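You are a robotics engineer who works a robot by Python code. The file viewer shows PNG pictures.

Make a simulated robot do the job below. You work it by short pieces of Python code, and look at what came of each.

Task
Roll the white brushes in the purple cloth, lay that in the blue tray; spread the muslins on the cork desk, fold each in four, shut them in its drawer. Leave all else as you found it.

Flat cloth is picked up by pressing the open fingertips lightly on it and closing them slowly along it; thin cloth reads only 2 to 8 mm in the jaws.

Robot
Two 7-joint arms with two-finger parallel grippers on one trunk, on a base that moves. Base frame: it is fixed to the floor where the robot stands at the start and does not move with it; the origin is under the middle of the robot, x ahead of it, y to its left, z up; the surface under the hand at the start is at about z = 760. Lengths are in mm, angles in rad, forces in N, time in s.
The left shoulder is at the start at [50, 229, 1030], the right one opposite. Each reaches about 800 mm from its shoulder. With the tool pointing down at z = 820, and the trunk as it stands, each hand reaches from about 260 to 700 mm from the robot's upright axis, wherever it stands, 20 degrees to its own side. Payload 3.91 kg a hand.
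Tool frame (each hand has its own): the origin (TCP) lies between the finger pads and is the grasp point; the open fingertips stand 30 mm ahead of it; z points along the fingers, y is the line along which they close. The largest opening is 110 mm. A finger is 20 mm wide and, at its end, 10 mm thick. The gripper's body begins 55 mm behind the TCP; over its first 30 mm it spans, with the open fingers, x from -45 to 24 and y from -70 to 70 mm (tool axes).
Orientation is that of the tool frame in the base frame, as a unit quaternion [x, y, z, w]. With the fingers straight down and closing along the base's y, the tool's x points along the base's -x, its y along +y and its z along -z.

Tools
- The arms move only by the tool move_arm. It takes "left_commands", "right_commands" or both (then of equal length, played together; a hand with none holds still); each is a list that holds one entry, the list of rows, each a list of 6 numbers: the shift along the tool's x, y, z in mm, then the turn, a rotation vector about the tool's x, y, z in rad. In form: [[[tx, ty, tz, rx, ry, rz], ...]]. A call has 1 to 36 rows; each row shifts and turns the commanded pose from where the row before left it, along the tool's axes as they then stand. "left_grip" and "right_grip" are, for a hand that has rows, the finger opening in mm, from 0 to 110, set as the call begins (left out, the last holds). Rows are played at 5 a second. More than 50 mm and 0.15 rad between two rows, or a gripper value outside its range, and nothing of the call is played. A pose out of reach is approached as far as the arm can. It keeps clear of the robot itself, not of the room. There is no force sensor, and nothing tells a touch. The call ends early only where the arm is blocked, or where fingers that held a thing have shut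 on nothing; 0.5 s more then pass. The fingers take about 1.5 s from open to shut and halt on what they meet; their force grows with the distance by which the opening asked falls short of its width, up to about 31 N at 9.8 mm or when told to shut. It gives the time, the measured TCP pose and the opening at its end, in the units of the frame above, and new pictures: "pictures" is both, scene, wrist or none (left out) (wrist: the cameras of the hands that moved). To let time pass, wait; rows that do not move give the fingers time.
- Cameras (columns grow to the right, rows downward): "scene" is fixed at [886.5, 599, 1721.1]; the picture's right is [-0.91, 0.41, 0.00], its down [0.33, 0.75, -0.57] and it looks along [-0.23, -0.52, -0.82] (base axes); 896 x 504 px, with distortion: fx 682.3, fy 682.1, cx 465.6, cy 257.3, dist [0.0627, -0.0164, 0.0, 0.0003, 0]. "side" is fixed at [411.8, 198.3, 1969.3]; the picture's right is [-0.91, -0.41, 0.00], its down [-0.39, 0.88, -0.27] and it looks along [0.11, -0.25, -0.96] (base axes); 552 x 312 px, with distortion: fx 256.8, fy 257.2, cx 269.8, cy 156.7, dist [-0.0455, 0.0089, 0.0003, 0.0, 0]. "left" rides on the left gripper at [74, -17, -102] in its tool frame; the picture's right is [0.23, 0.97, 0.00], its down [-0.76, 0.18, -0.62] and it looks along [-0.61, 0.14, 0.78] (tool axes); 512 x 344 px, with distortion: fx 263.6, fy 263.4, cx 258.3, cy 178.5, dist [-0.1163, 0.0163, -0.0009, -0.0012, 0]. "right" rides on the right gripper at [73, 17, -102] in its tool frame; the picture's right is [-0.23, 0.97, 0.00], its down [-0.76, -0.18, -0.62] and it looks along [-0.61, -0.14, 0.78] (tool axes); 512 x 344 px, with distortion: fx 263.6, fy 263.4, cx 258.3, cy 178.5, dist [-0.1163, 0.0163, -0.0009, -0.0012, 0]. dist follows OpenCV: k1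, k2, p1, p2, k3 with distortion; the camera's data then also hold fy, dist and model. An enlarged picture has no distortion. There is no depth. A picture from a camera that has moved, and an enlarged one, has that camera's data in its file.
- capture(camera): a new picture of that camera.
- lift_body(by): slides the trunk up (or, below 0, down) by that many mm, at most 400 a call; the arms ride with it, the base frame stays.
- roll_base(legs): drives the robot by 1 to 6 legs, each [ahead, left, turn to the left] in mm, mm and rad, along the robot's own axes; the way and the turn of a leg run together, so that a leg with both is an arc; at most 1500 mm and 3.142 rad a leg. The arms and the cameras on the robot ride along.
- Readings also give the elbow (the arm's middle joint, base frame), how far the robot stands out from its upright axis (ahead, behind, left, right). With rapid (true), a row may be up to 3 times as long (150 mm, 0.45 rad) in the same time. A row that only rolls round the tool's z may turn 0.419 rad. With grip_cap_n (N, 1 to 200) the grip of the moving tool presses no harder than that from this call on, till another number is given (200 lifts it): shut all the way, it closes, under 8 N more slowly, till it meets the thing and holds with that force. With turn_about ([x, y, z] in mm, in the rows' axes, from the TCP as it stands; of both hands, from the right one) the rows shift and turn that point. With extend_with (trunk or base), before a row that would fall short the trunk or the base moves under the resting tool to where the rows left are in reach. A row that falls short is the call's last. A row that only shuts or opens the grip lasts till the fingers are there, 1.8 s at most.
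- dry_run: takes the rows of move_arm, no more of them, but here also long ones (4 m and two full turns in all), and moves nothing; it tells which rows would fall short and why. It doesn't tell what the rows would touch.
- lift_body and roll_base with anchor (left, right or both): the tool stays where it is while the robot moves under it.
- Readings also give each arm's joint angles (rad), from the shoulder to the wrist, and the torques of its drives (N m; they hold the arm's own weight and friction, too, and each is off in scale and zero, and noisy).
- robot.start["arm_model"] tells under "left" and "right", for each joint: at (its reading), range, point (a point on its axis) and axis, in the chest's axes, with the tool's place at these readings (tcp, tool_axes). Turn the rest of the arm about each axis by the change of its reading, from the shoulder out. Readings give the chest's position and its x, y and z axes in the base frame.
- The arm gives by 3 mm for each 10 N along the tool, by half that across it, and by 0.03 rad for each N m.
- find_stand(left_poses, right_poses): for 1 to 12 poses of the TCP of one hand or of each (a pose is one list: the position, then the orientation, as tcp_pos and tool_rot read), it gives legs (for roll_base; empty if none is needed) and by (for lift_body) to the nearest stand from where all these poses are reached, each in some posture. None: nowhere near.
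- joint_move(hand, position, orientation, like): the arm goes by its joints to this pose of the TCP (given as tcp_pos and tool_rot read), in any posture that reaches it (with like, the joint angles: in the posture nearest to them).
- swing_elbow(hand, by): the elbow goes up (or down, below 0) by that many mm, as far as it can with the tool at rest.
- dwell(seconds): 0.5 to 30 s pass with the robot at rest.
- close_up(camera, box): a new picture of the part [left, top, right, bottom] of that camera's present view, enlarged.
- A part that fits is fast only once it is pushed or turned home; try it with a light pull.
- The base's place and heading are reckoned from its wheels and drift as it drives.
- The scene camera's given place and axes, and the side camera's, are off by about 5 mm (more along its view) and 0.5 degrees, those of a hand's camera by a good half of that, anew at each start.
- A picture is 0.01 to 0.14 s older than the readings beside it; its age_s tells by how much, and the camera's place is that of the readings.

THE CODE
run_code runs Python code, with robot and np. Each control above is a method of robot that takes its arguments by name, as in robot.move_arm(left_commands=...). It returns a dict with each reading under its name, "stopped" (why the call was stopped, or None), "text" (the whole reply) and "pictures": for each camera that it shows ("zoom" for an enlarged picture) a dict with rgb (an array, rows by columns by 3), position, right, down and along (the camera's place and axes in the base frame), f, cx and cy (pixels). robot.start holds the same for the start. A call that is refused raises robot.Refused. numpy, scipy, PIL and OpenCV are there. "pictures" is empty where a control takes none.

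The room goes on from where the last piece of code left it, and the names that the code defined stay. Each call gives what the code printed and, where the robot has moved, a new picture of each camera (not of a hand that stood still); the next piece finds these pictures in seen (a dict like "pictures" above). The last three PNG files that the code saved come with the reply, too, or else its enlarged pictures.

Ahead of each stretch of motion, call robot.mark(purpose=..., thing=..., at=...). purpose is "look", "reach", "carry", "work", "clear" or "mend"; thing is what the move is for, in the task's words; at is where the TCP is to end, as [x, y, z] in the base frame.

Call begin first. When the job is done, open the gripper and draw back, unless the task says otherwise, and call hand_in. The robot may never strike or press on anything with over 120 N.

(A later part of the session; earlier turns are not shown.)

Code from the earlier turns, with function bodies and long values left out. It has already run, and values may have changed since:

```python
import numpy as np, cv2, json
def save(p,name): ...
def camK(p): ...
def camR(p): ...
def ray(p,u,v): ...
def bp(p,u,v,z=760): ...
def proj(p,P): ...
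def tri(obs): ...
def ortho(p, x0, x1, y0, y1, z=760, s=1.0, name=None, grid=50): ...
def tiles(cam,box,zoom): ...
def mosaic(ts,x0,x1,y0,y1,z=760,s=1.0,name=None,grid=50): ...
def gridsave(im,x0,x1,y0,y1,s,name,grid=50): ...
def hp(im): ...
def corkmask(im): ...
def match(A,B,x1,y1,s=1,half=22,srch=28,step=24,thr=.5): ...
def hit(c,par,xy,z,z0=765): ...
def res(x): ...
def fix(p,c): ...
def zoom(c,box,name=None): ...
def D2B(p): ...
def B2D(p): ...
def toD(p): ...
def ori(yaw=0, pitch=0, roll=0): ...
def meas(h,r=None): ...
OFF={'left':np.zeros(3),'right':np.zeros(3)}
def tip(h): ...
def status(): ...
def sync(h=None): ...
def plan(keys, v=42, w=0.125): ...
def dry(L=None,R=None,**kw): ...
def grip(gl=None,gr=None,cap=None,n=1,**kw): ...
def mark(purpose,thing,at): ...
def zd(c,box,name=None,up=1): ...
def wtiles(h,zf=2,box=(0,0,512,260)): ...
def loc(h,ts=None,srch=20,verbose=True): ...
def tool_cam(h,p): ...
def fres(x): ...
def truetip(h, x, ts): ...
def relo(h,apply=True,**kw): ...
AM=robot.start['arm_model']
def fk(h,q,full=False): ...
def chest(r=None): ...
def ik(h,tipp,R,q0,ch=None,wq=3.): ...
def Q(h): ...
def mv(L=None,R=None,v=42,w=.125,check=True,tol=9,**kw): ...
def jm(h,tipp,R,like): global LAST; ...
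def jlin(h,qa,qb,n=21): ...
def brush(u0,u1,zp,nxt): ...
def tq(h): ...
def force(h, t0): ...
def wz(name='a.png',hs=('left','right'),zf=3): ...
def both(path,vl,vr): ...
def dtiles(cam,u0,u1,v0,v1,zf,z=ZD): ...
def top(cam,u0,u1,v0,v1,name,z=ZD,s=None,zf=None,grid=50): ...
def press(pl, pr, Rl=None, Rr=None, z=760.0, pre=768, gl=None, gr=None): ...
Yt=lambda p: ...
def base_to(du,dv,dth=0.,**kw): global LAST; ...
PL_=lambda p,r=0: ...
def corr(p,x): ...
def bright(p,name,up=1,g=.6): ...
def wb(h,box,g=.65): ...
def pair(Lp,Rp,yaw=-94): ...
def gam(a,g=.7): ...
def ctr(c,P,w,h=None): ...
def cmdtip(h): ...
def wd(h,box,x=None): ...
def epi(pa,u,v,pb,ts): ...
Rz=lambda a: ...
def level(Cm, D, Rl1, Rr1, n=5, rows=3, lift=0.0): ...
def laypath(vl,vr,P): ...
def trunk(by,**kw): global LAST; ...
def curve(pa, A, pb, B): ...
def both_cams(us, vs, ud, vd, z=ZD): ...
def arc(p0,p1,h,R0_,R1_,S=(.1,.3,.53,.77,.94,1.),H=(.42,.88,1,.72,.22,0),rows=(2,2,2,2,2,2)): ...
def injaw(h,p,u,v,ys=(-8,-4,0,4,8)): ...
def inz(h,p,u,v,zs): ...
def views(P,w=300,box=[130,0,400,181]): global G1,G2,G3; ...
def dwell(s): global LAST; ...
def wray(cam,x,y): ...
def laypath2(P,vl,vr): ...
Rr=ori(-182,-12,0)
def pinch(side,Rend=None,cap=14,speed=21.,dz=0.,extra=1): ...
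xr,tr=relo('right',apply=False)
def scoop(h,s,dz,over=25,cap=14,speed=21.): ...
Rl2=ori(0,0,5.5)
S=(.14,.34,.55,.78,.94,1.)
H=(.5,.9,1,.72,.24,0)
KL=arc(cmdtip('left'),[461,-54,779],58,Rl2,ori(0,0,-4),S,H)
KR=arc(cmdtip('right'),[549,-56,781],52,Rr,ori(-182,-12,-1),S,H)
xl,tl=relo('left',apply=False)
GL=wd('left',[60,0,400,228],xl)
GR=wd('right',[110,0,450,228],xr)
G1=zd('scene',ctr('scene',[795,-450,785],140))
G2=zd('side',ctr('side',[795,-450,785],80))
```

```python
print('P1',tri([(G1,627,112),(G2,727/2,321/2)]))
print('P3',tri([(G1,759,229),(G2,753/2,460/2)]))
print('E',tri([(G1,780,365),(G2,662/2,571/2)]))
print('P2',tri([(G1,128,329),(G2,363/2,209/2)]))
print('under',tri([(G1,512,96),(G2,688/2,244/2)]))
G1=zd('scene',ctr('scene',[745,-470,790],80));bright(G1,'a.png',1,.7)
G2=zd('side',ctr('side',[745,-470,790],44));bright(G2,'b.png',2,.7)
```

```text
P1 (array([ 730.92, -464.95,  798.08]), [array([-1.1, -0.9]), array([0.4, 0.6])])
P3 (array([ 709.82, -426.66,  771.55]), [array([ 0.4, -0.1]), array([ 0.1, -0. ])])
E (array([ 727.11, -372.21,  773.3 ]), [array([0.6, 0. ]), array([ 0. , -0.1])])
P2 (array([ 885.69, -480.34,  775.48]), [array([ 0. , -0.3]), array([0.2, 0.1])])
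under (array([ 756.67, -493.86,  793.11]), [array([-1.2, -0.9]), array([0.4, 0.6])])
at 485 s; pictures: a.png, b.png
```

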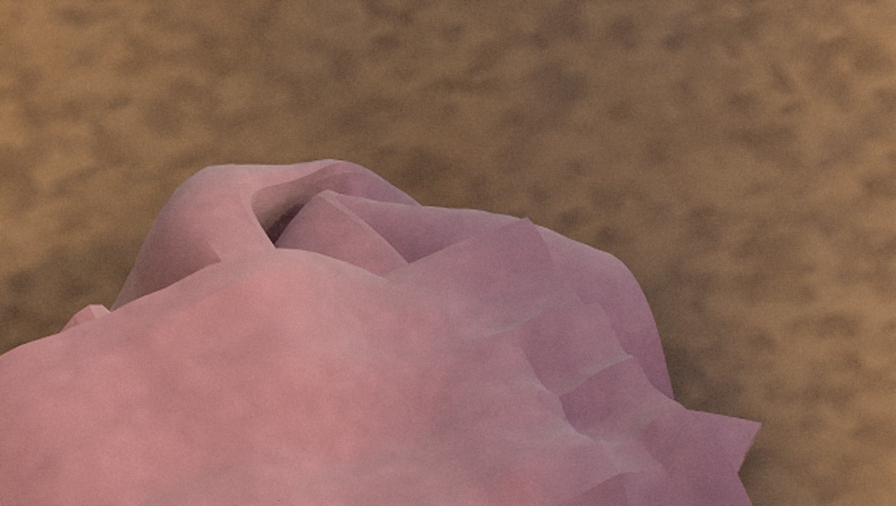

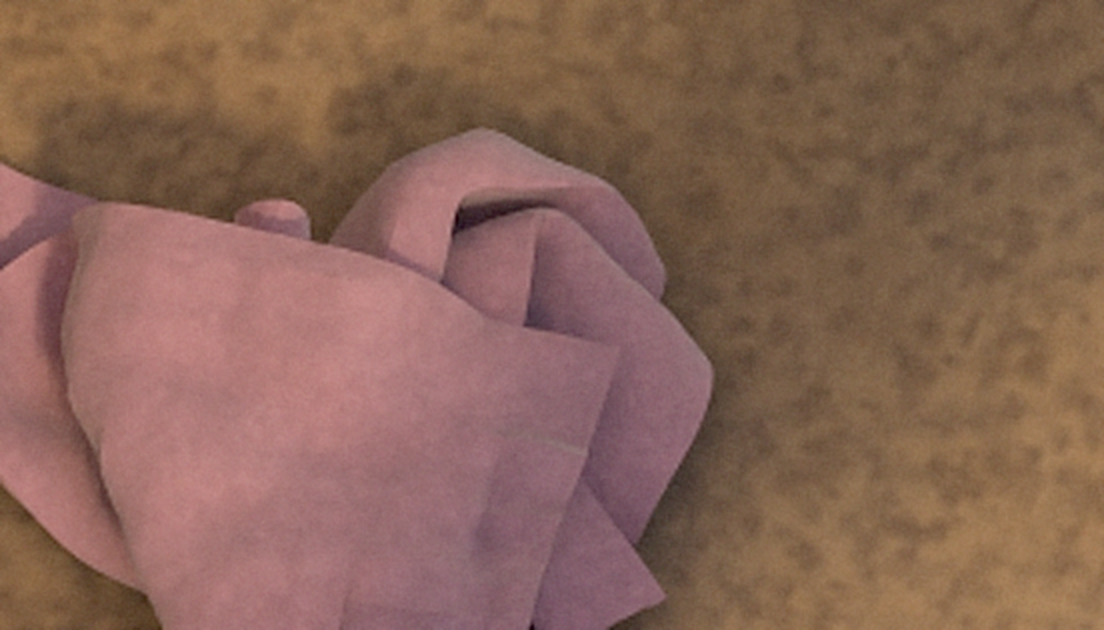

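```python
c0,Rc0=chest();print(c0,Rc0.round(3))
qL=np.array([1.17,.84,-1.64,2.33,.96,-1.48,-.03]);qR=np.array([1.44,.56,-1.91,2.22,1.05,-1.35,.17])
qL2=np.array([1.16,-.02,-1.59,1.66,1.17,-1.66,1.69]);qR2=np.array([1.43,.43,-1.79,1.55,1.63,-1.38,-2.01])
for bv in(-193,-250,-290):
    ch=(np.array([c0[0],bv,1107]),Rc0);print('base',bv)
    for n,h,p,R,q in[('P1','right',[745,-455,795],ori(-270,52,0),qR),('hang','right',[668,-330,1170],ori(-270,60,0),qR),('hang2','right',[668,-280,1150],ori(-270,50,0),qR),
        ('2nd','left',[668,-260,920],ori(-90,0,-85),qL),('levR','right',[668,-440,1062],ori(-270,50,14),qR),('farR','right',[740,-440,1048],ori(-270,50,14),qR),('farL','left',[740,-205,1048],ori(-90,45,-14),qL),
        ('layR','right',[457,-440,768],ori(-270,15,3),qR),('f1L','left',[700,-205,762],ori(-90,0,0),qL),('f2L','left',[455,-440,762],ori(0,0,5),qL2),('f2R','right',[547,-440,762],ori(-182,-12,0),qR2),('f2Rend','right',[549,-200,781],ori(-182,-12,3),qR2)]:
        q_,e,el=ik(h,p,R,q,ch);print('  ',n,q_.round(2),round(e,1),el.round())
```

```text
[ 128.9  -192.83 1107.2 ] [[ 1.    0.02  0.  ]
 [-0.02  1.    0.  ]
 [ 0.    0.    1.  ]]
base -193
   P1 [ 1.42  0.84 -1.94  1.66  0.33 -0.74 -0.01] 0.1 [ 388. -646. 1067.]
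   hang [ 2.07  0.71 -1.56  2.    1.05 -1.42 -0.26] 0.0 [ 389. -614. 1225.]
   hang2 [ 2.05  0.53 -1.54  1.84  1.2  -1.49 -0.27] 0.0 [ 419. -566. 1235.]
   2nd [ 0.73  0.23 -0.61  1.28  1.91 -1.09 -1.27] 0.2 [398.  90. 890.]
   levR [ 1.83  1.15 -1.57  2.07  1.16 -1.07 -0.42] 0.1 [ 310. -700. 1144.]
   farR [ 1.79  0.99 -1.61  1.79  1.16 -0.96 -0.52] 0.1 [ 353. -674. 1147.]
   farL [ 1.64  0.31 -1.37  1.59  0.93 -1.38 -0.17] 0.1 [ 485.  105. 1132.]
   layR [ 1.47  1.22 -2.02  2.37  0.88 -1.1  -0.25] 0.1 [ 291. -710. 1086.]
   f1L [ 1.28 -0.04 -1.43  0.77  1.26 -1.46 -0.74] 0.3 [ 479.   -4. 1020.]
   f2L [ 1.14 -0.38 -1.57  1.2   1.14 -1.57  1.59] 51.9 [ 435. -103.  990.]
   f2R [ 1.45  0.82 -1.82  1.65  1.62 -1.38 -2.31] 0.0 [ 395. -640. 1075.]
   f2Rend [ 1.43  0.23 -1.74  1.43  1.68 -1.39 -1.95] 0.0 [ 477. -480. 1060.]
base -250
   P1 [ 1.43  0.71 -1.95  1.66  0.33 -0.85  0.07] 0.1 [ 415. -672. 1064.]
   hang [ 2.08  0.53 -1.57  1.93  1.04 -1.47 -0.16] 0.0 [ 415. -624. 1241.]
   hang2 [ 2.05  0.35 -1.54  1.74  1.19 -1.52 -0.2 ] 0.0 [ 437. -573. 1245.]
   2nd [ 0.7   0.33 -0.55  1.31  1.98 -1.17 -1.29] 0.1 [387.  66. 890.]
   levR [ 1.84  0.99 -1.58  2.09  1.08 -1.14 -0.24] 0.0 [ 350. -732. 1157.]
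   farR [ 1.8   0.86 -1.63  1.81  1.08 -1.01 -0.35] 0.1 [ 383. -705. 1156.]
   farL [ 1.63  0.48 -1.35  1.7   0.97 -1.36 -0.22] 0.0 [ 469.   98. 1127.]
   layR [ 1.46  0.99 -2.01  2.37  0.86 -1.19 -0.02] 0.0 [ 353. -733. 1078.]
   f1L [ 1.27  0.14 -1.44  0.97  1.28 -1.47 -0.73] 0.2 [ 480.   -2. 1018.]
   f2L [ 1.14 -0.38 -1.57  1.19  1.14 -1.65  1.59] 3.8 [ 435. -160.  990.]
   f2R [ 1.44  0.69 -1.82  1.64  1.62 -1.38 -2.18] 0.0 [ 421. -666. 1070.]
   f2Rend [ 1.41  0.06 -1.73  1.27  1.68 -1.4  -1.93] 0.0 [ 481. -483. 1056.]
base -290
   P1 [ 1.43  0.6  -1.96  1.64  0.35 -0.92  0.11] 0.0 [ 434. -685. 1063.]
   hang [ 2.08  0.4  -1.57  1.85  1.04 -1.49 -0.11] 0.0 [ 429. -628. 1250.]
   hang2 [ 2.05  0.23 -1.54  1.64  1.19 -1.53 -0.17] 0.1 [ 445. -575. 1250.]
   2nd [ 0.68  0.4  -0.5   1.31  2.02 -1.24 -1.32] 0.1 [380.  47. 893.]
   levR [ 1.85  0.87 -1.58  2.08  1.04 -1.19 -0.14] 0.0 [ 378. -748. 1165.]
   farR [ 1.81  0.76 -1.63  1.8   1.04 -1.05 -0.26] 0.0 [ 404. -722. 1161.]
   farL [ 1.61  0.59 -1.33  1.75  1.   -1.33 -0.28] 0.0 [ 454.   90. 1123.]
   layR [ 1.44  0.83 -1.98  2.35  0.86 -1.25  0.1 ] 0.0 [ 391. -740. 1070.]
   f1L [ 1.27  0.26 -1.44  1.06  1.29 -1.47 -0.75] 0.2 [ 475.   -7. 1018.]
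   f2L [ 1.16 -0.26 -1.59  1.36  1.17 -1.66  1.64] 0.0 [ 452. -164.  989.]
   f2R [ 1.44  0.59 -1.81  1.62  1.62 -1.38 -2.11] 0.0 [ 438. -680. 1067.]
   f2Rend [ 1.4  -0.07 -1.72  1.14  1.69 -1.41 -1.94] 0.0 [ 479. -483. 1053.]
at 485 s; pictures: none, as the robot has not moved
```

```python
Rr=ori(-270,52,0)
R=[([575,-170,860],ori(-210,8,4)),([630,-360,855],ori(-250,35,0)),([694,-455,808],Rr)]
mark('reach','pink muslin corner',[694,-455,808])
mv(R=R,gr=25,w=.135)
status()
xr,tr=relo('right')
GR=wd('right',[130,20,420,215],xr);bright(GR,'a.png',2,.7)
G1=zd('scene',ctr('scene',[735,-460,795],90));bright(G1,'b.png',1,.7)
G2=zd('side',ctr('side',[735,-460,795],50));bright(G2,'c.png',2,.7)
```

```text
right 16 rows tip [ 694.46 -453.54  807.31] err [ 0.46  1.41 -0.69] w 25.1
left tip [461.6  -26.81 820.05] meas-cmd [0.66 0.24 0.05] rot err mrad [-1.57  2.32 -5.25] w 14.9 elb [ 398.  247. 1038.]
   q [1.25, 0.83, -1.48, 2.27, 1.3, -1.66, 1.44] tq [9.68, 0.7, 5.42, 1.73, 0.03, -0.09, 0.01]
right tip [ 694.46 -453.54  807.31] meas-cmd [ 0.46  1.41 -0.69] rot err mrad [-2.01  0.03  3.64] w 25.1 elb [ 353. -672. 1059.]
   q [1.34, 0.98, -1.84, 1.89, 0.27, -0.86, -0.04] tq [13.91, 2.37, 9.59, 2.72, -0.54, 0.05, -0.27]
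t 489.3 stopped None chest [ 128.9  -192.83 1107.1 ]
right n 13 cam shift [0.21 7.24 3.19] rot mrad [ 4.16 -3.7  -3.31] med 0.17 tip shift [0.71 7.15 3.92]
right true tip [ 699.43 -447.49  809.49] off [-0.46  9.15  4.66] was [-5.43  3.1   2.48] rot [ 4.35 -3.85 -2.82]
at 489 s; pictures: scene, right, side, a.png, b.png, c.png
```

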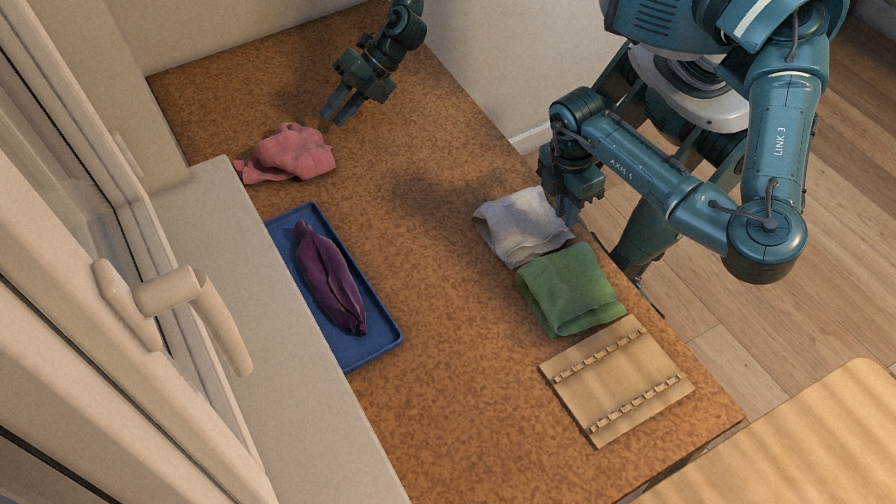

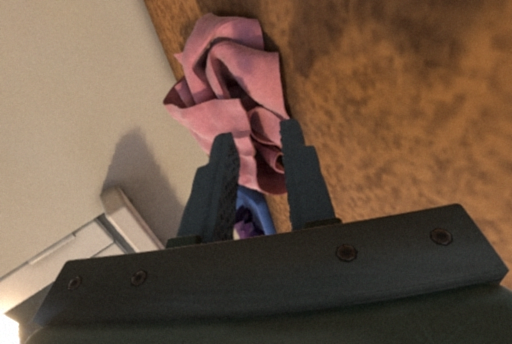

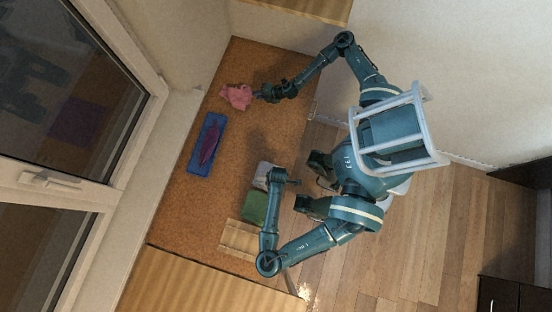

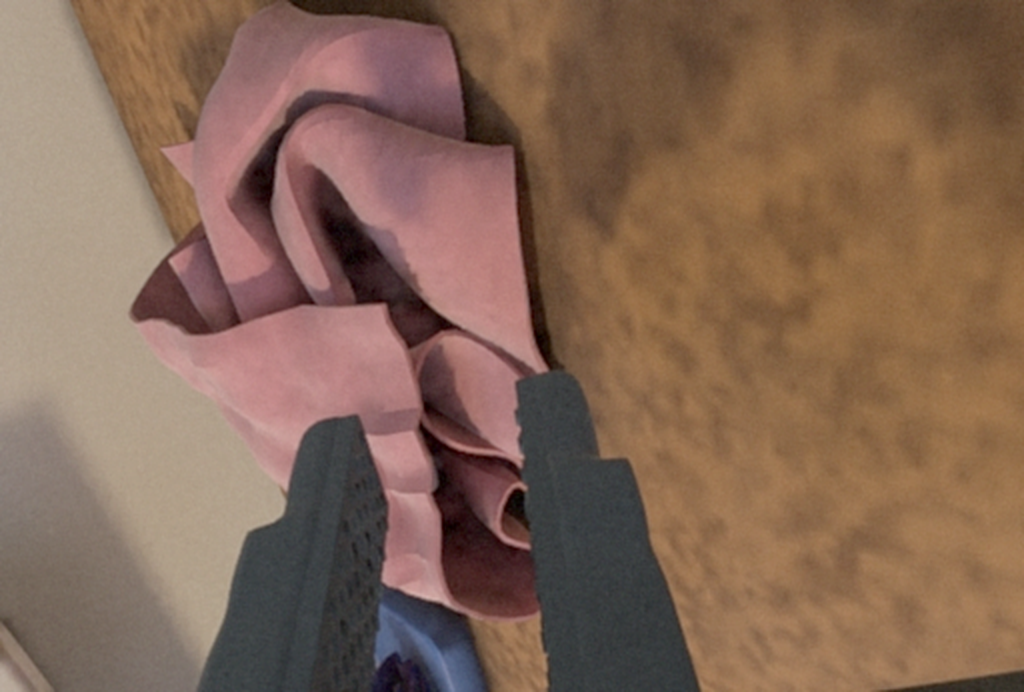

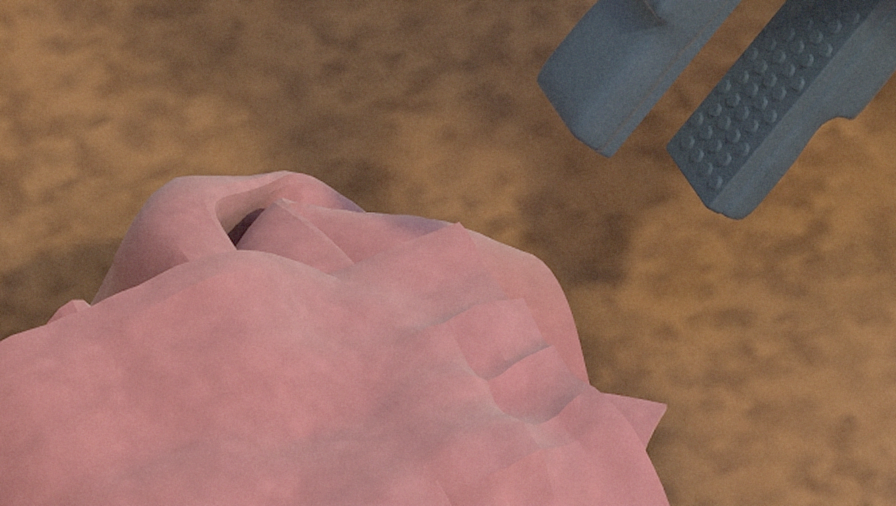

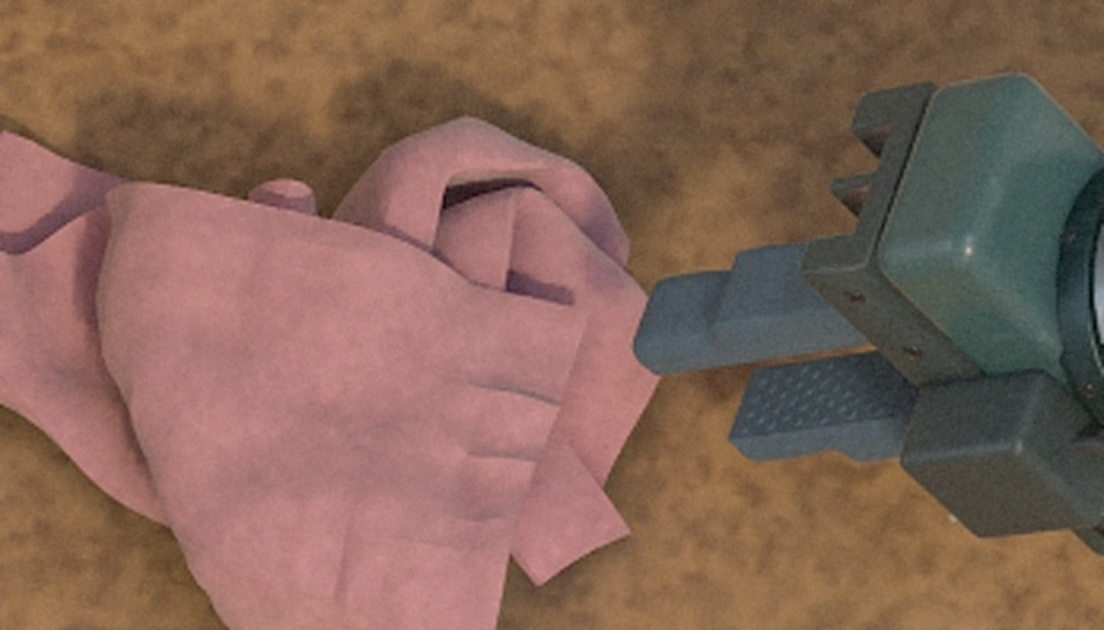

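```python
print('P1',tri([(GR,386/2,304/2),(G1,459,222),(G2,587/2,306/2)]),tri([(GR,386/2,304/2),(G1,459,222)]))
print('edge1',tri([(GR,418/2,428/2),(G1,523,298)]),tri([(GR,418/2,428/2),(G2,558/2,403/2)]))
print('edge2',tri([(GR,305/2,305/2),(G1,356,263)]), tri([(GR,188/2,337/2),(G1,240,250)]))
print('lower fingertip',tri([(G1,713,211),(G2,730/2,440/2)]),tri([(G1,668,148),(G2,755/2,370/2)]),tri([(G1,668,148),(GR,516/2,380/2)]))
R_=meas('right')[1];t=tip('right')
for sx in(-1,1):print(t+R_.apply([sx*10,12.5,0]),t+R_.apply([sx*10,-12.5,0]))
```

```text
P1 (array([ 730.72, -464.37,  798.61]), [array([-4.2, -3. ]), array([ 2.5, -1. ]), array([0.6, 3.8])]) (array([ 730.59, -463.54,  798.2 ]), [array([-2.6, -1.4]), array([5.2, 3. ])])
edge1 (array([ 728.47, -436.9 ,  800.13]), [array([-2.3, -1.2]), array([5.4, 2.4])]) (array([ 728.02, -437.77,  800.86]), [array([-3.5, -1.9]), array([1.7, 3.5])])
edge2 (array([ 753.56, -460.49,  803.22]), [array([1.6, 0.8]), array([-3. , -2.8])]) (array([ 775.2 , -456.68,  822.47]), [array([4.7, 2.1]), array([-8.9, -8.9])])
lower fingertip (array([ 688.5 , -442.83,  798.69]), [array([-2.3, -1.7]), array([0.7, 1.2])]) (array([ 688.87, -461.79,  799.22]), [array([-0.2, -0.6]), array([0.3, 0.3])]) (array([ 688.97, -458.91,  801.2 ]), [array([3.7, 1.3]), array([-1.9, -1.1])])
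[ 691.7  -437.54  799.62] [ 707.09 -437.44  819.32]
[ 691.77 -457.54  799.66] [ 707.16 -457.44  819.36]
at 489 s; pictures: none, as the robot has not moved
```

```python
OFF['right']=np.array([-3.4,4.4,4.1]);sync('right')
mark('reach','pink muslin corner',[747,-453,800])
mv(R=[([715,-453,802],Rr,2),([747,-453,800],Rr,3)])
GR=wd('right',[170,60,380,201],xr);bright(GR,'a.png',2,.7)
G1=zd('scene',ctr('scene',[735,-460,795],90));bright(G1,'b.png',1,.7)
```

```text
right 5 rows tip [ 746.66 -454.5   799.62] err [-0.33 -1.38 -0.37] w 25.1
at 492 s; pictures: scene, right, side, a.png, b.png
```

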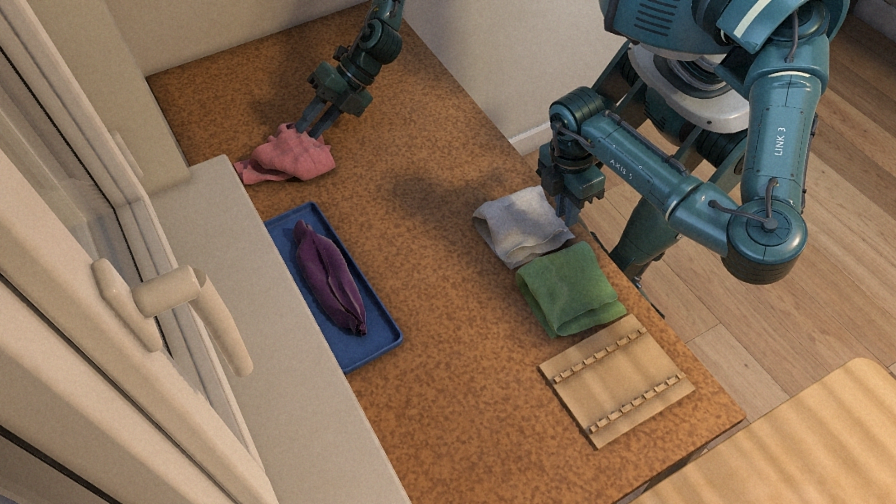

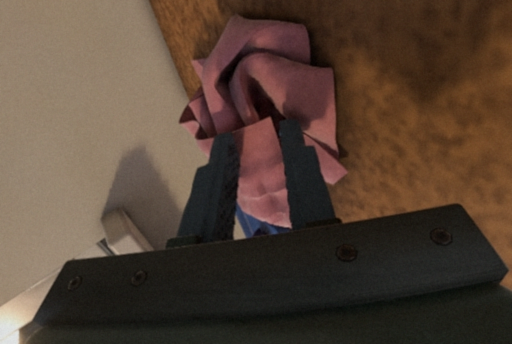

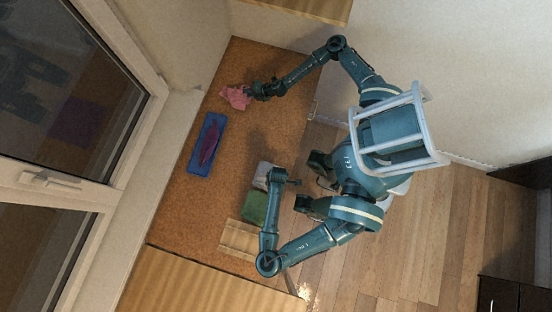

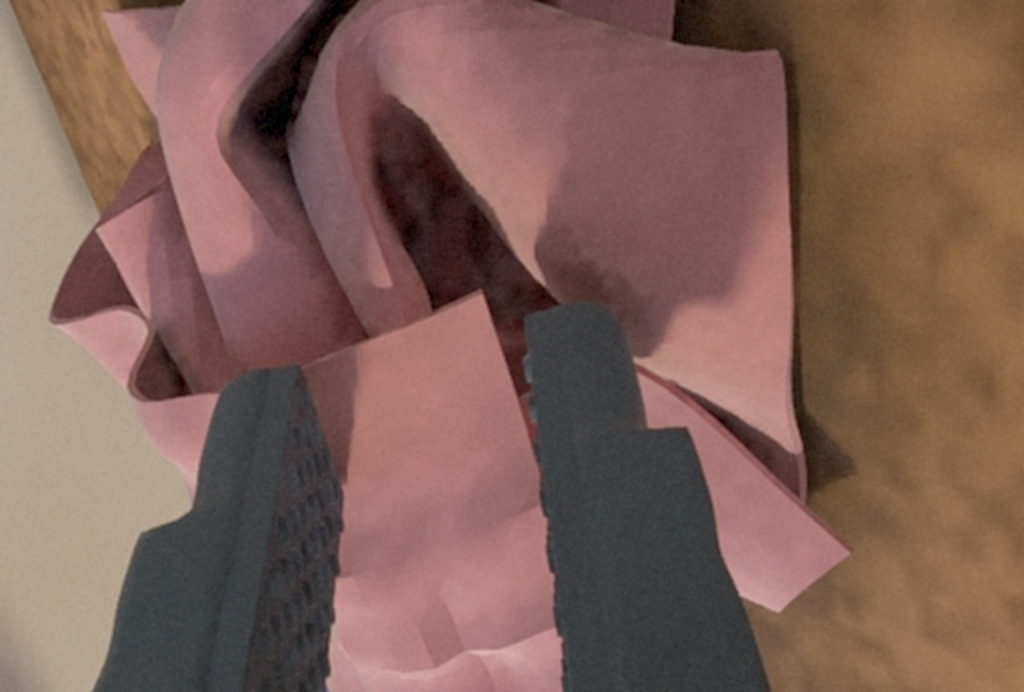

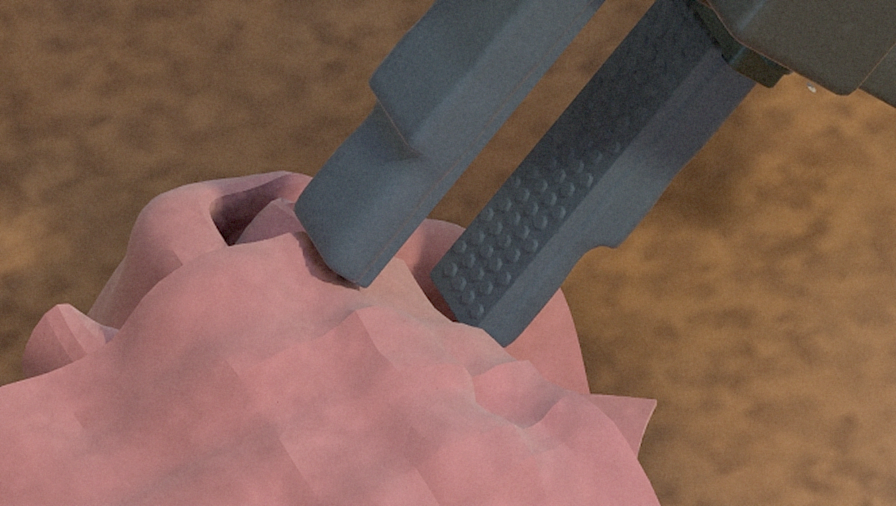

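```python
GRr=wd('right',[170,60,380,201])
R_=meas('right')[1];t=tip('right')
X,e=tri([(GR,482/2,290/2),(G1,397,258)]);print(X,e,R_.inv().apply(X-t))
X,e=tri([(GR,526/2,316/2),(G1,431,274)]);print('lower tip corner',X,e,R_.inv().apply(X-t))
X,e=tri([(GR,300/2,366/2),(G1,330,232)]);print('x',X,e,R_.inv().apply(X-t))
G2=zd('side',ctr('side',[745,-460,795],44));bright(G2,'c.png',2,.7)
curve(GR,[(482/2,290/2),(505/2,350/2),(525/2,410/2),(400/2,328/2),(330/2,355/2)],G1,[(300,232),(350,245),(397,258),(420,285),(448,318),(480,328),(505,347),(528,362)])
```

```text
[ 743.49 -464.75  794.3 ] [array([-4.5, -2.4]), array([6. , 2.6])] [10.25  6.13  0.82]
lower tip corner [ 739.24 -460.88  791.59] [array([-2.4, -1.3]), array([3.4, 1.1])] [ 6.39 10.89 -0.88]
x [ 756.22 -460.03  812.32] [array([-0.4, -0.2]), array([0.8, 0. ])] [  5.5  -15.91  -0.28]
(241.0, 145.0) [ 743.5 -463.6  793.2] 0.7
(252.5, 175.0) [ 742.5 -455.7  792.6] 0.6
(262.5, 205.0) [ 741.2 -447.7  792.5] 0.6
(200.0, 164.0) [ 748.8 -461.7  802. ] 0.6
(165.0, 177.5) [ 754.7 -460.   808.8] 0.8
at 492 s; pictures: c.png
```

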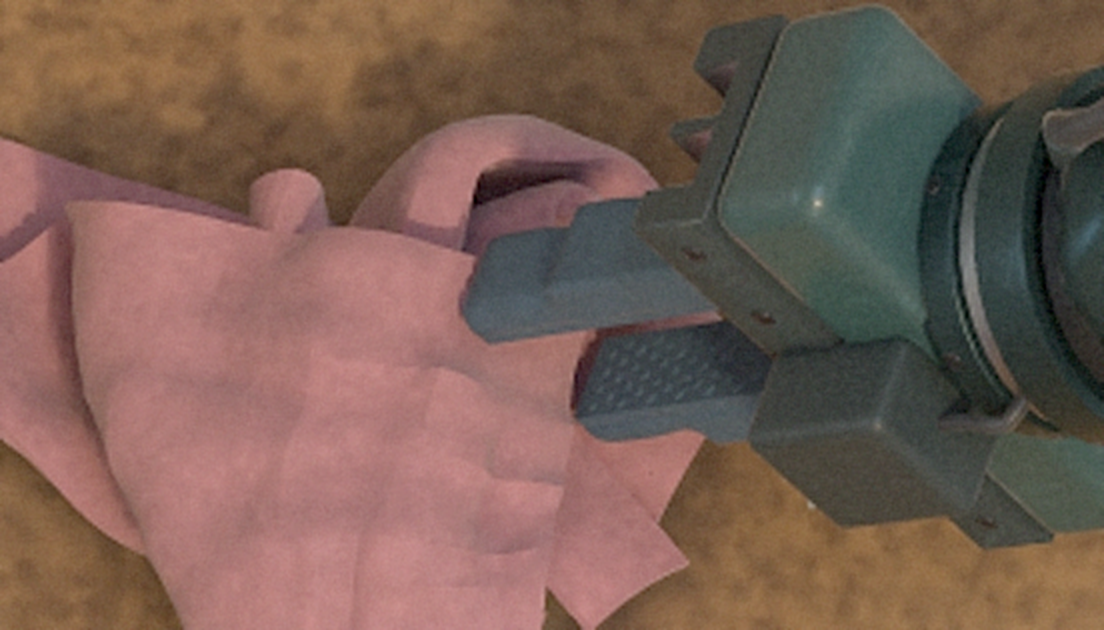

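```python
Rr2=ori(-270,66,0)
low=np.array([741,-454,787.5]);tp=low-12.5*Rr2.apply([0,1,0]);print(tp,Rr2.apply([0,1,0]), 'body low',tp[2]+85*np.cos(np.radians(66))-70*np.sin(np.radians(66)))
mv(R=[(tp,Rr2,4)])
GR=wd('right',[170,60,380,201],xr);bright(GR,'a.png',2,.7)
G1=zd('scene',ctr('scene',[735,-460,795],90));bright(G1,'b.png',1,.7)
```

```text
[ 746.08 -454.    798.92] [-0.41 -0.   -0.91] body low 769.5437508469935
right 4 rows tip [ 745.55 -455.05  798.34] err [-0.55 -1.03 -0.62] w 25.1
at 493 s; pictures: scene, right, side, a.png, b.png
```

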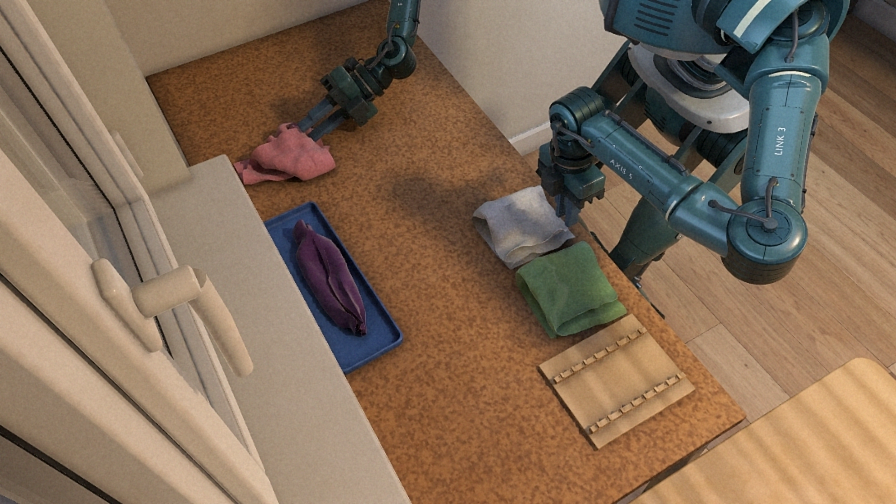

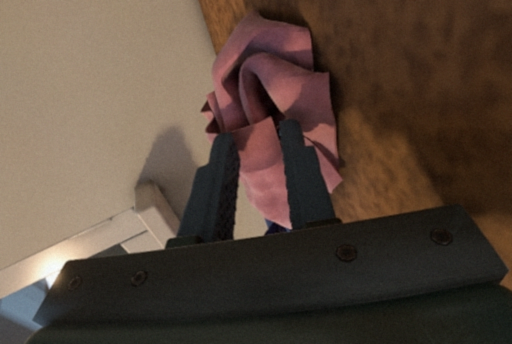

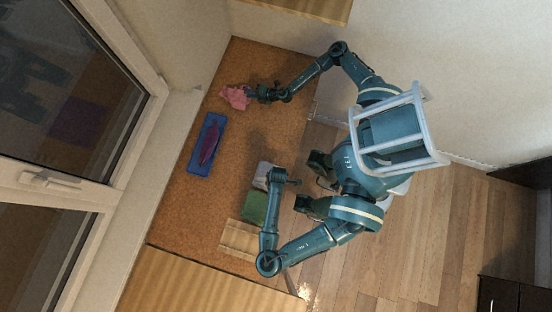

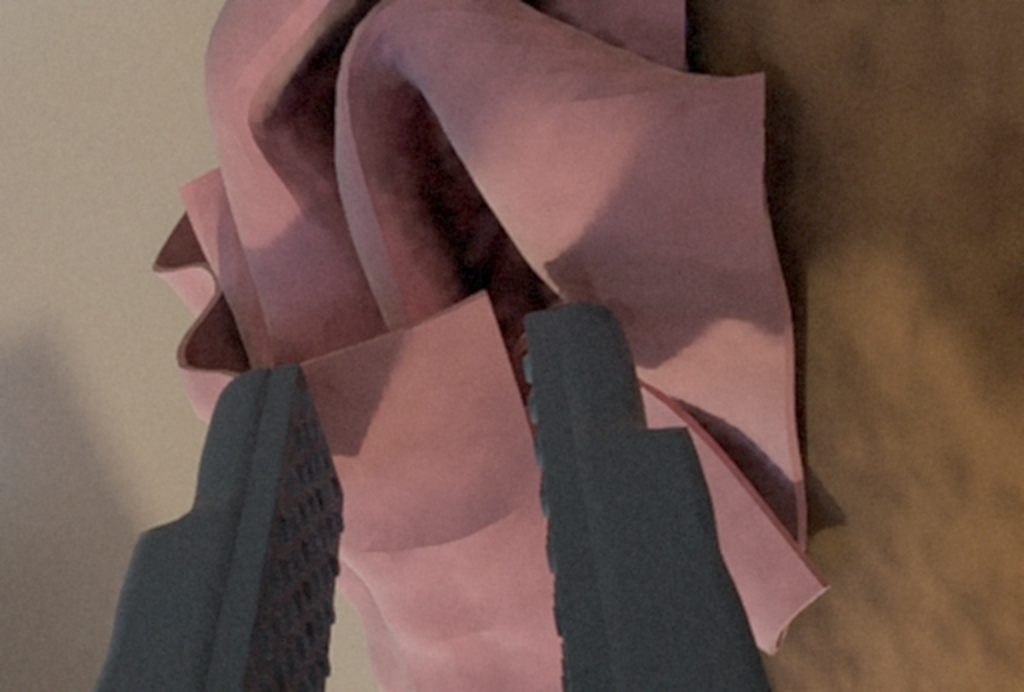

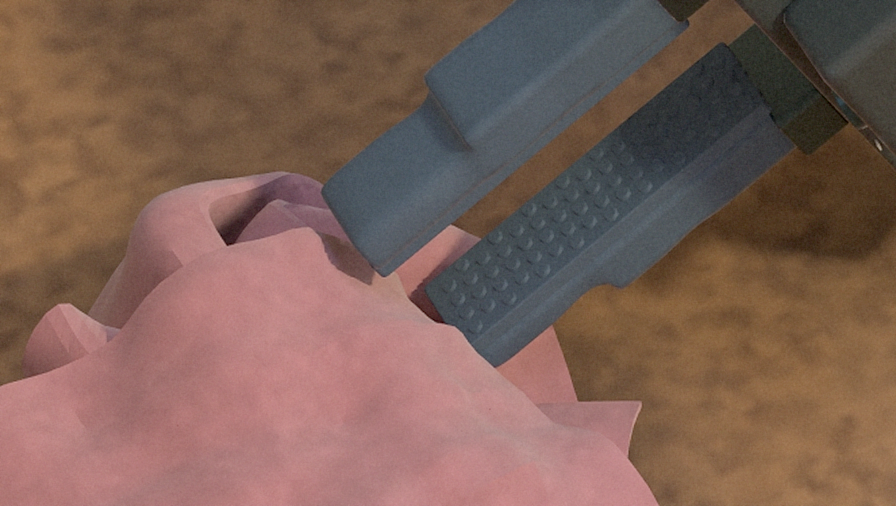

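```python
R_=meas('right')[1];t=tip('right')
curve(GR,[(486/2,290/2),(500/2,335/2),(515/2,380/2),(525/2,410/2)],G1,[(395,268),(408,298),(440,322),(455,324),(475,350),(497,367)])
curve(GR,[(400/2,328/2),(330/2,357/2)],G1,[(310,227),(350,250),(395,268)])
print(tri([(GR,526/2,316/2),(G1,423,284)]), t+R_.apply([10,12.5,0]),t+R_.apply([-10,12.5,0]))
G2=zd('side',ctr('side',[745,-460,795],44));bright(G2,'c.png',2,.7)
GR2=wd('right',[220,95,310,156],xr);bright(GR2,'a.png',2,.5)
```

```text
(243.0, 145.0) [ 745.  -463.7  789.8] 0.6
(250.0, 167.5) [ 744.7 -457.8  789.5] 0.6
(257.5, 190.0) [ 743.  -452.3  789.5] 0.6
(262.5, 205.0) [ 741.  -449.1  789.8] 0.6
(200.0, 164.0) [ 748.9 -461.6  799.9] 0.6
(165.0, 178.5) [ 754.2 -459.1  807.9] 0.8
(array([ 740.71, -461.93,  788.23]), [array([-4.2, -2.8]), array([5.5, 3.1])]) [ 740.47 -465.03  786.9 ] [ 740.5  -445.03  786.92]
at 493 s; pictures: c.png, a.png
```

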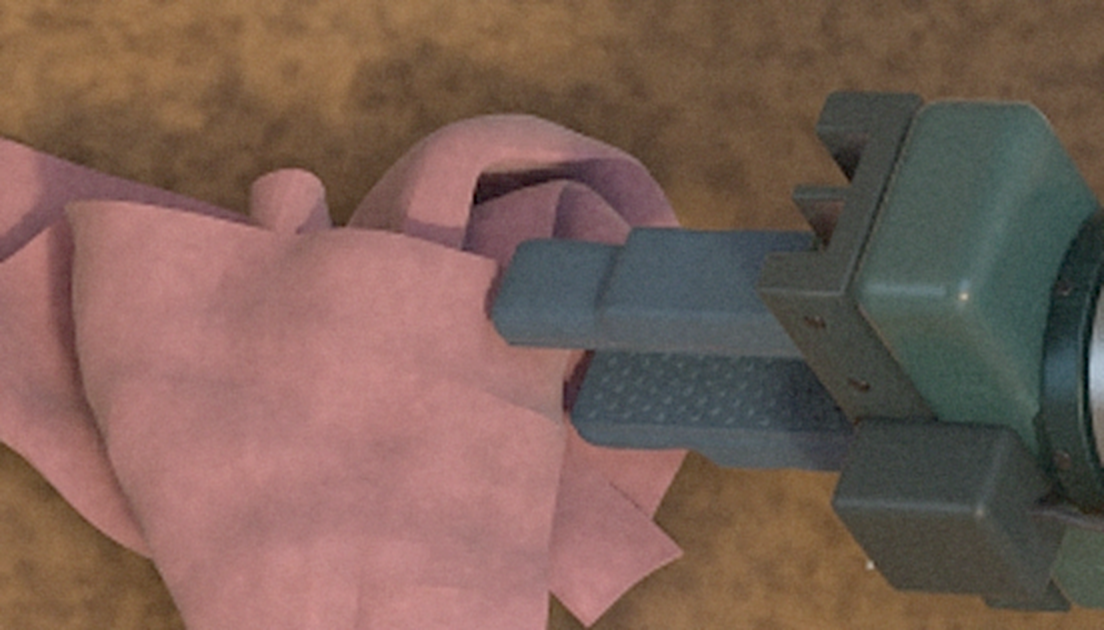

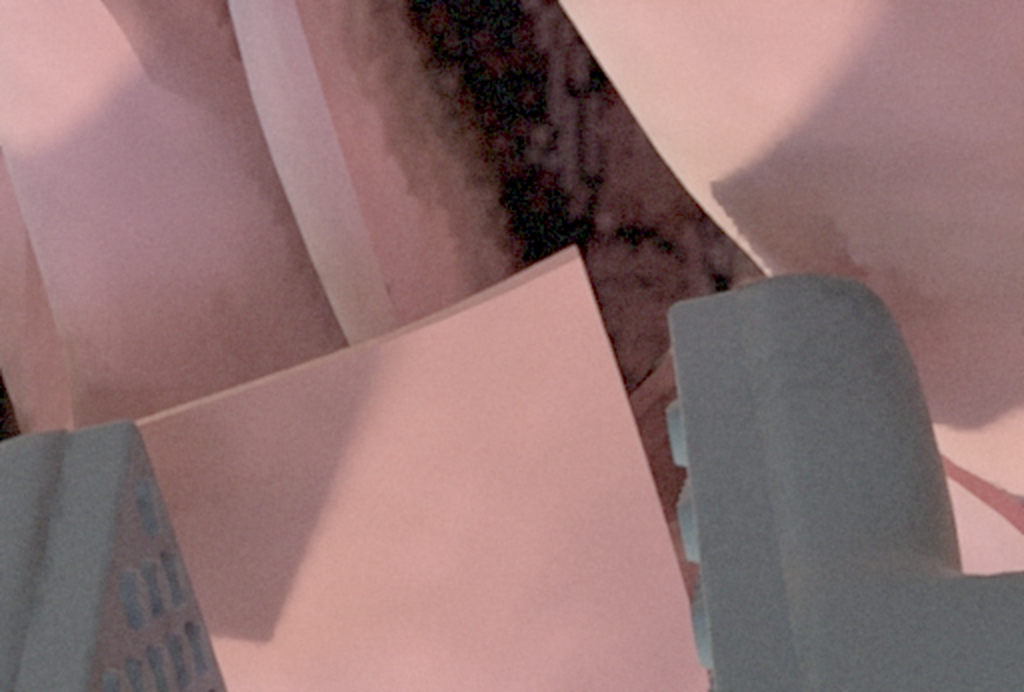

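```python
mark('mend','pink muslin corner',[733,-455,800])
mv(R=[([733,-455,799.5],Rr2,3)],gr=39)
GR=wd('right',[170,60,380,201],xr);bright(GR,'a.png',2,.6)
G1=zd('scene',ctr('scene',[735,-460,795],90));bright(G1,'b.png',1,.7)
G2=zd('side',ctr('side',[745,-460,795],44));bright(G2,'c.png',2,.7)
```

```text
right 3 rows tip [ 732.56 -456.03  798.74] err [-0.45 -0.97 -0.8 ] w 38.9
at 494 s; pictures: scene, right, side, a.png, b.png, c.png
```

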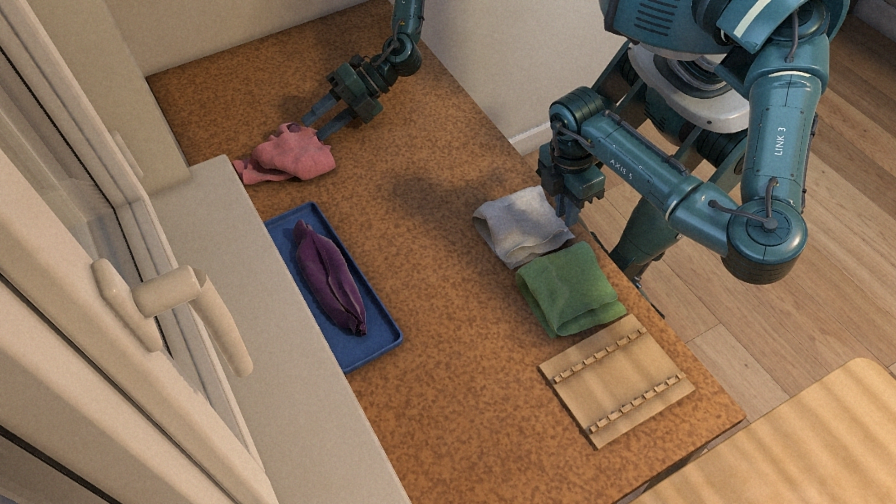

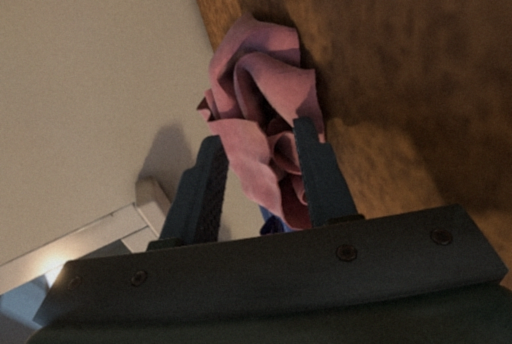

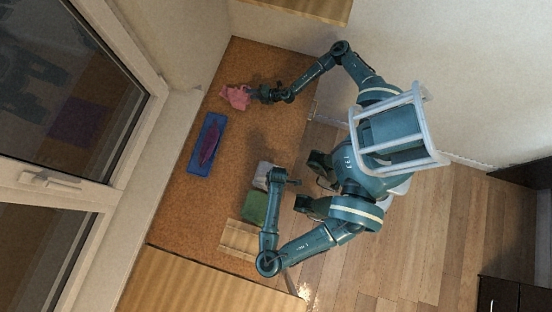

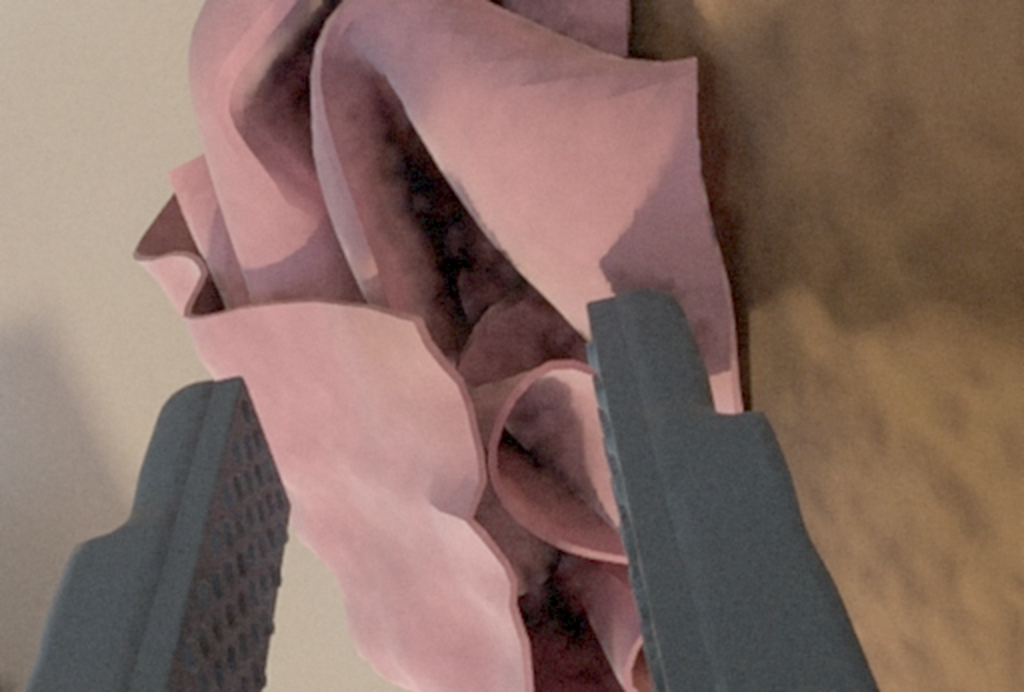

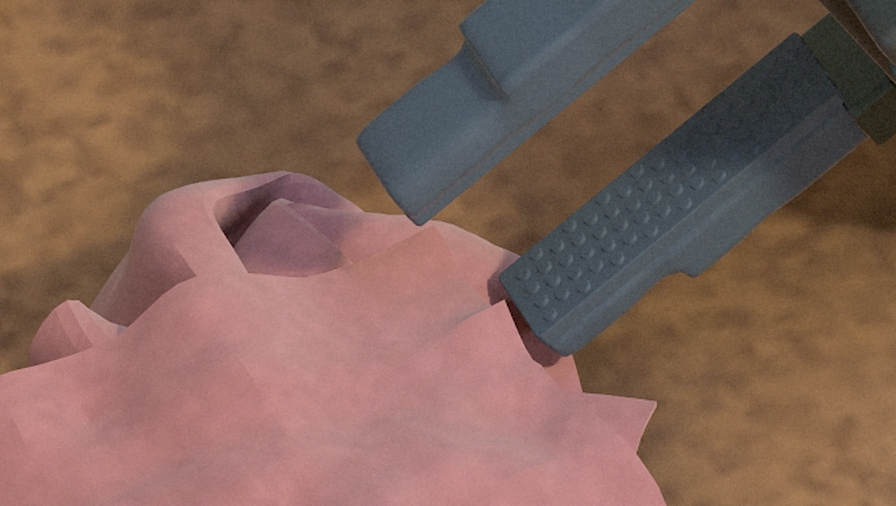

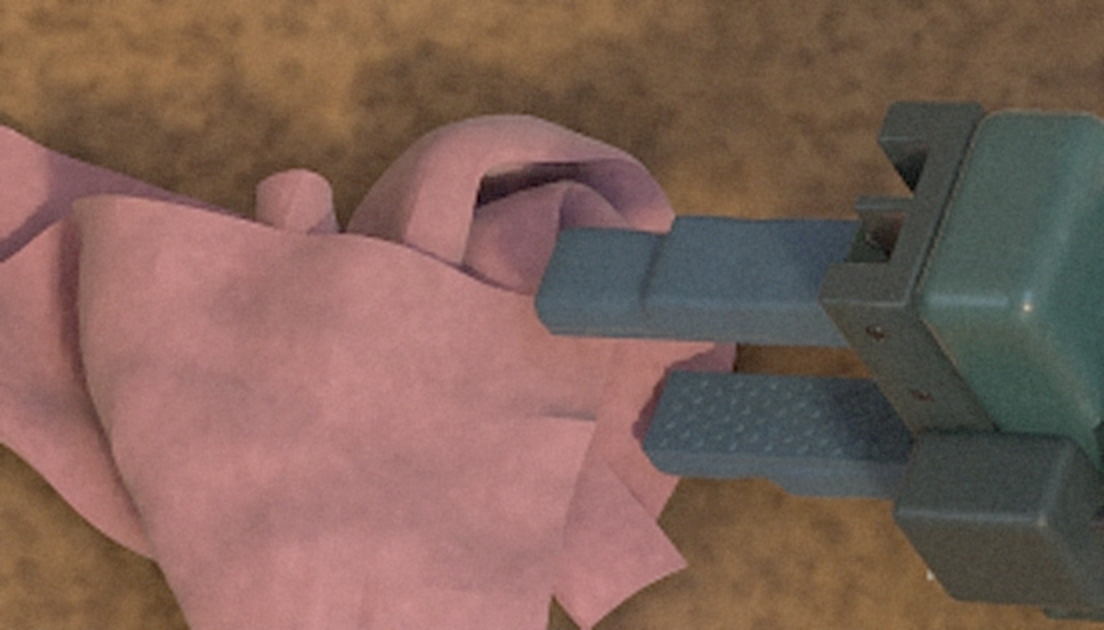

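```python
print(tri([(GR,420/2,319/2),(G1,432,226)]))
curve(GR,[(445/2,360/2),(470/2,400/2),(482/2,450/2),(475/2,515/2)],G1,[(432,226),(450,255),(470,285),(490,308),(506,300)])
curve(GR,[(350/2,303/2),(250/2,306/2),(190/2,317/2)],G1,[(432,226),(345,266),(300,277),(245,273),(195,277)])
mv(R=[([748,-456.5,800.5],Rr2,3)])
GR=wd('right',[170,60,380,201],xr);bright(GR,'a.png',2,.6)
G1=zd('scene',ctr('scene',[735,-460,795],90));bright(G1,'b.png',1,.7)
```

```text
(array([ 735.57, -463.99,  798.93]), [array([-5.1, -3.2]), array([6.3, 4.3])])
(222.5, 180.0) [ 735.5 -456.5  796.2] 0.6
(235.0, 200.0) [ 734.8 -450.4  794.6] 0.7
(241.0, 225.0) [ 733.2 -443.9  795.2] 0.5
(237.5, 257.5) [ 731.3 -438.1  799.8] 17.2
(175.0, 151.5) [ 749.6 -461.6  802. ] 0.7
(125.0, 153.0) [ 770.5 -457.4  810.9] 0.7
(95.0, 158.5) [ 781.2 -454.9  818.2] 0.6
right 3 rows tip [ 747.6  -457.1   799.57] err [-0.38 -0.58 -0.9 ] w 38.9
at 495 s; pictures: scene, right, side, a.png, b.png
```

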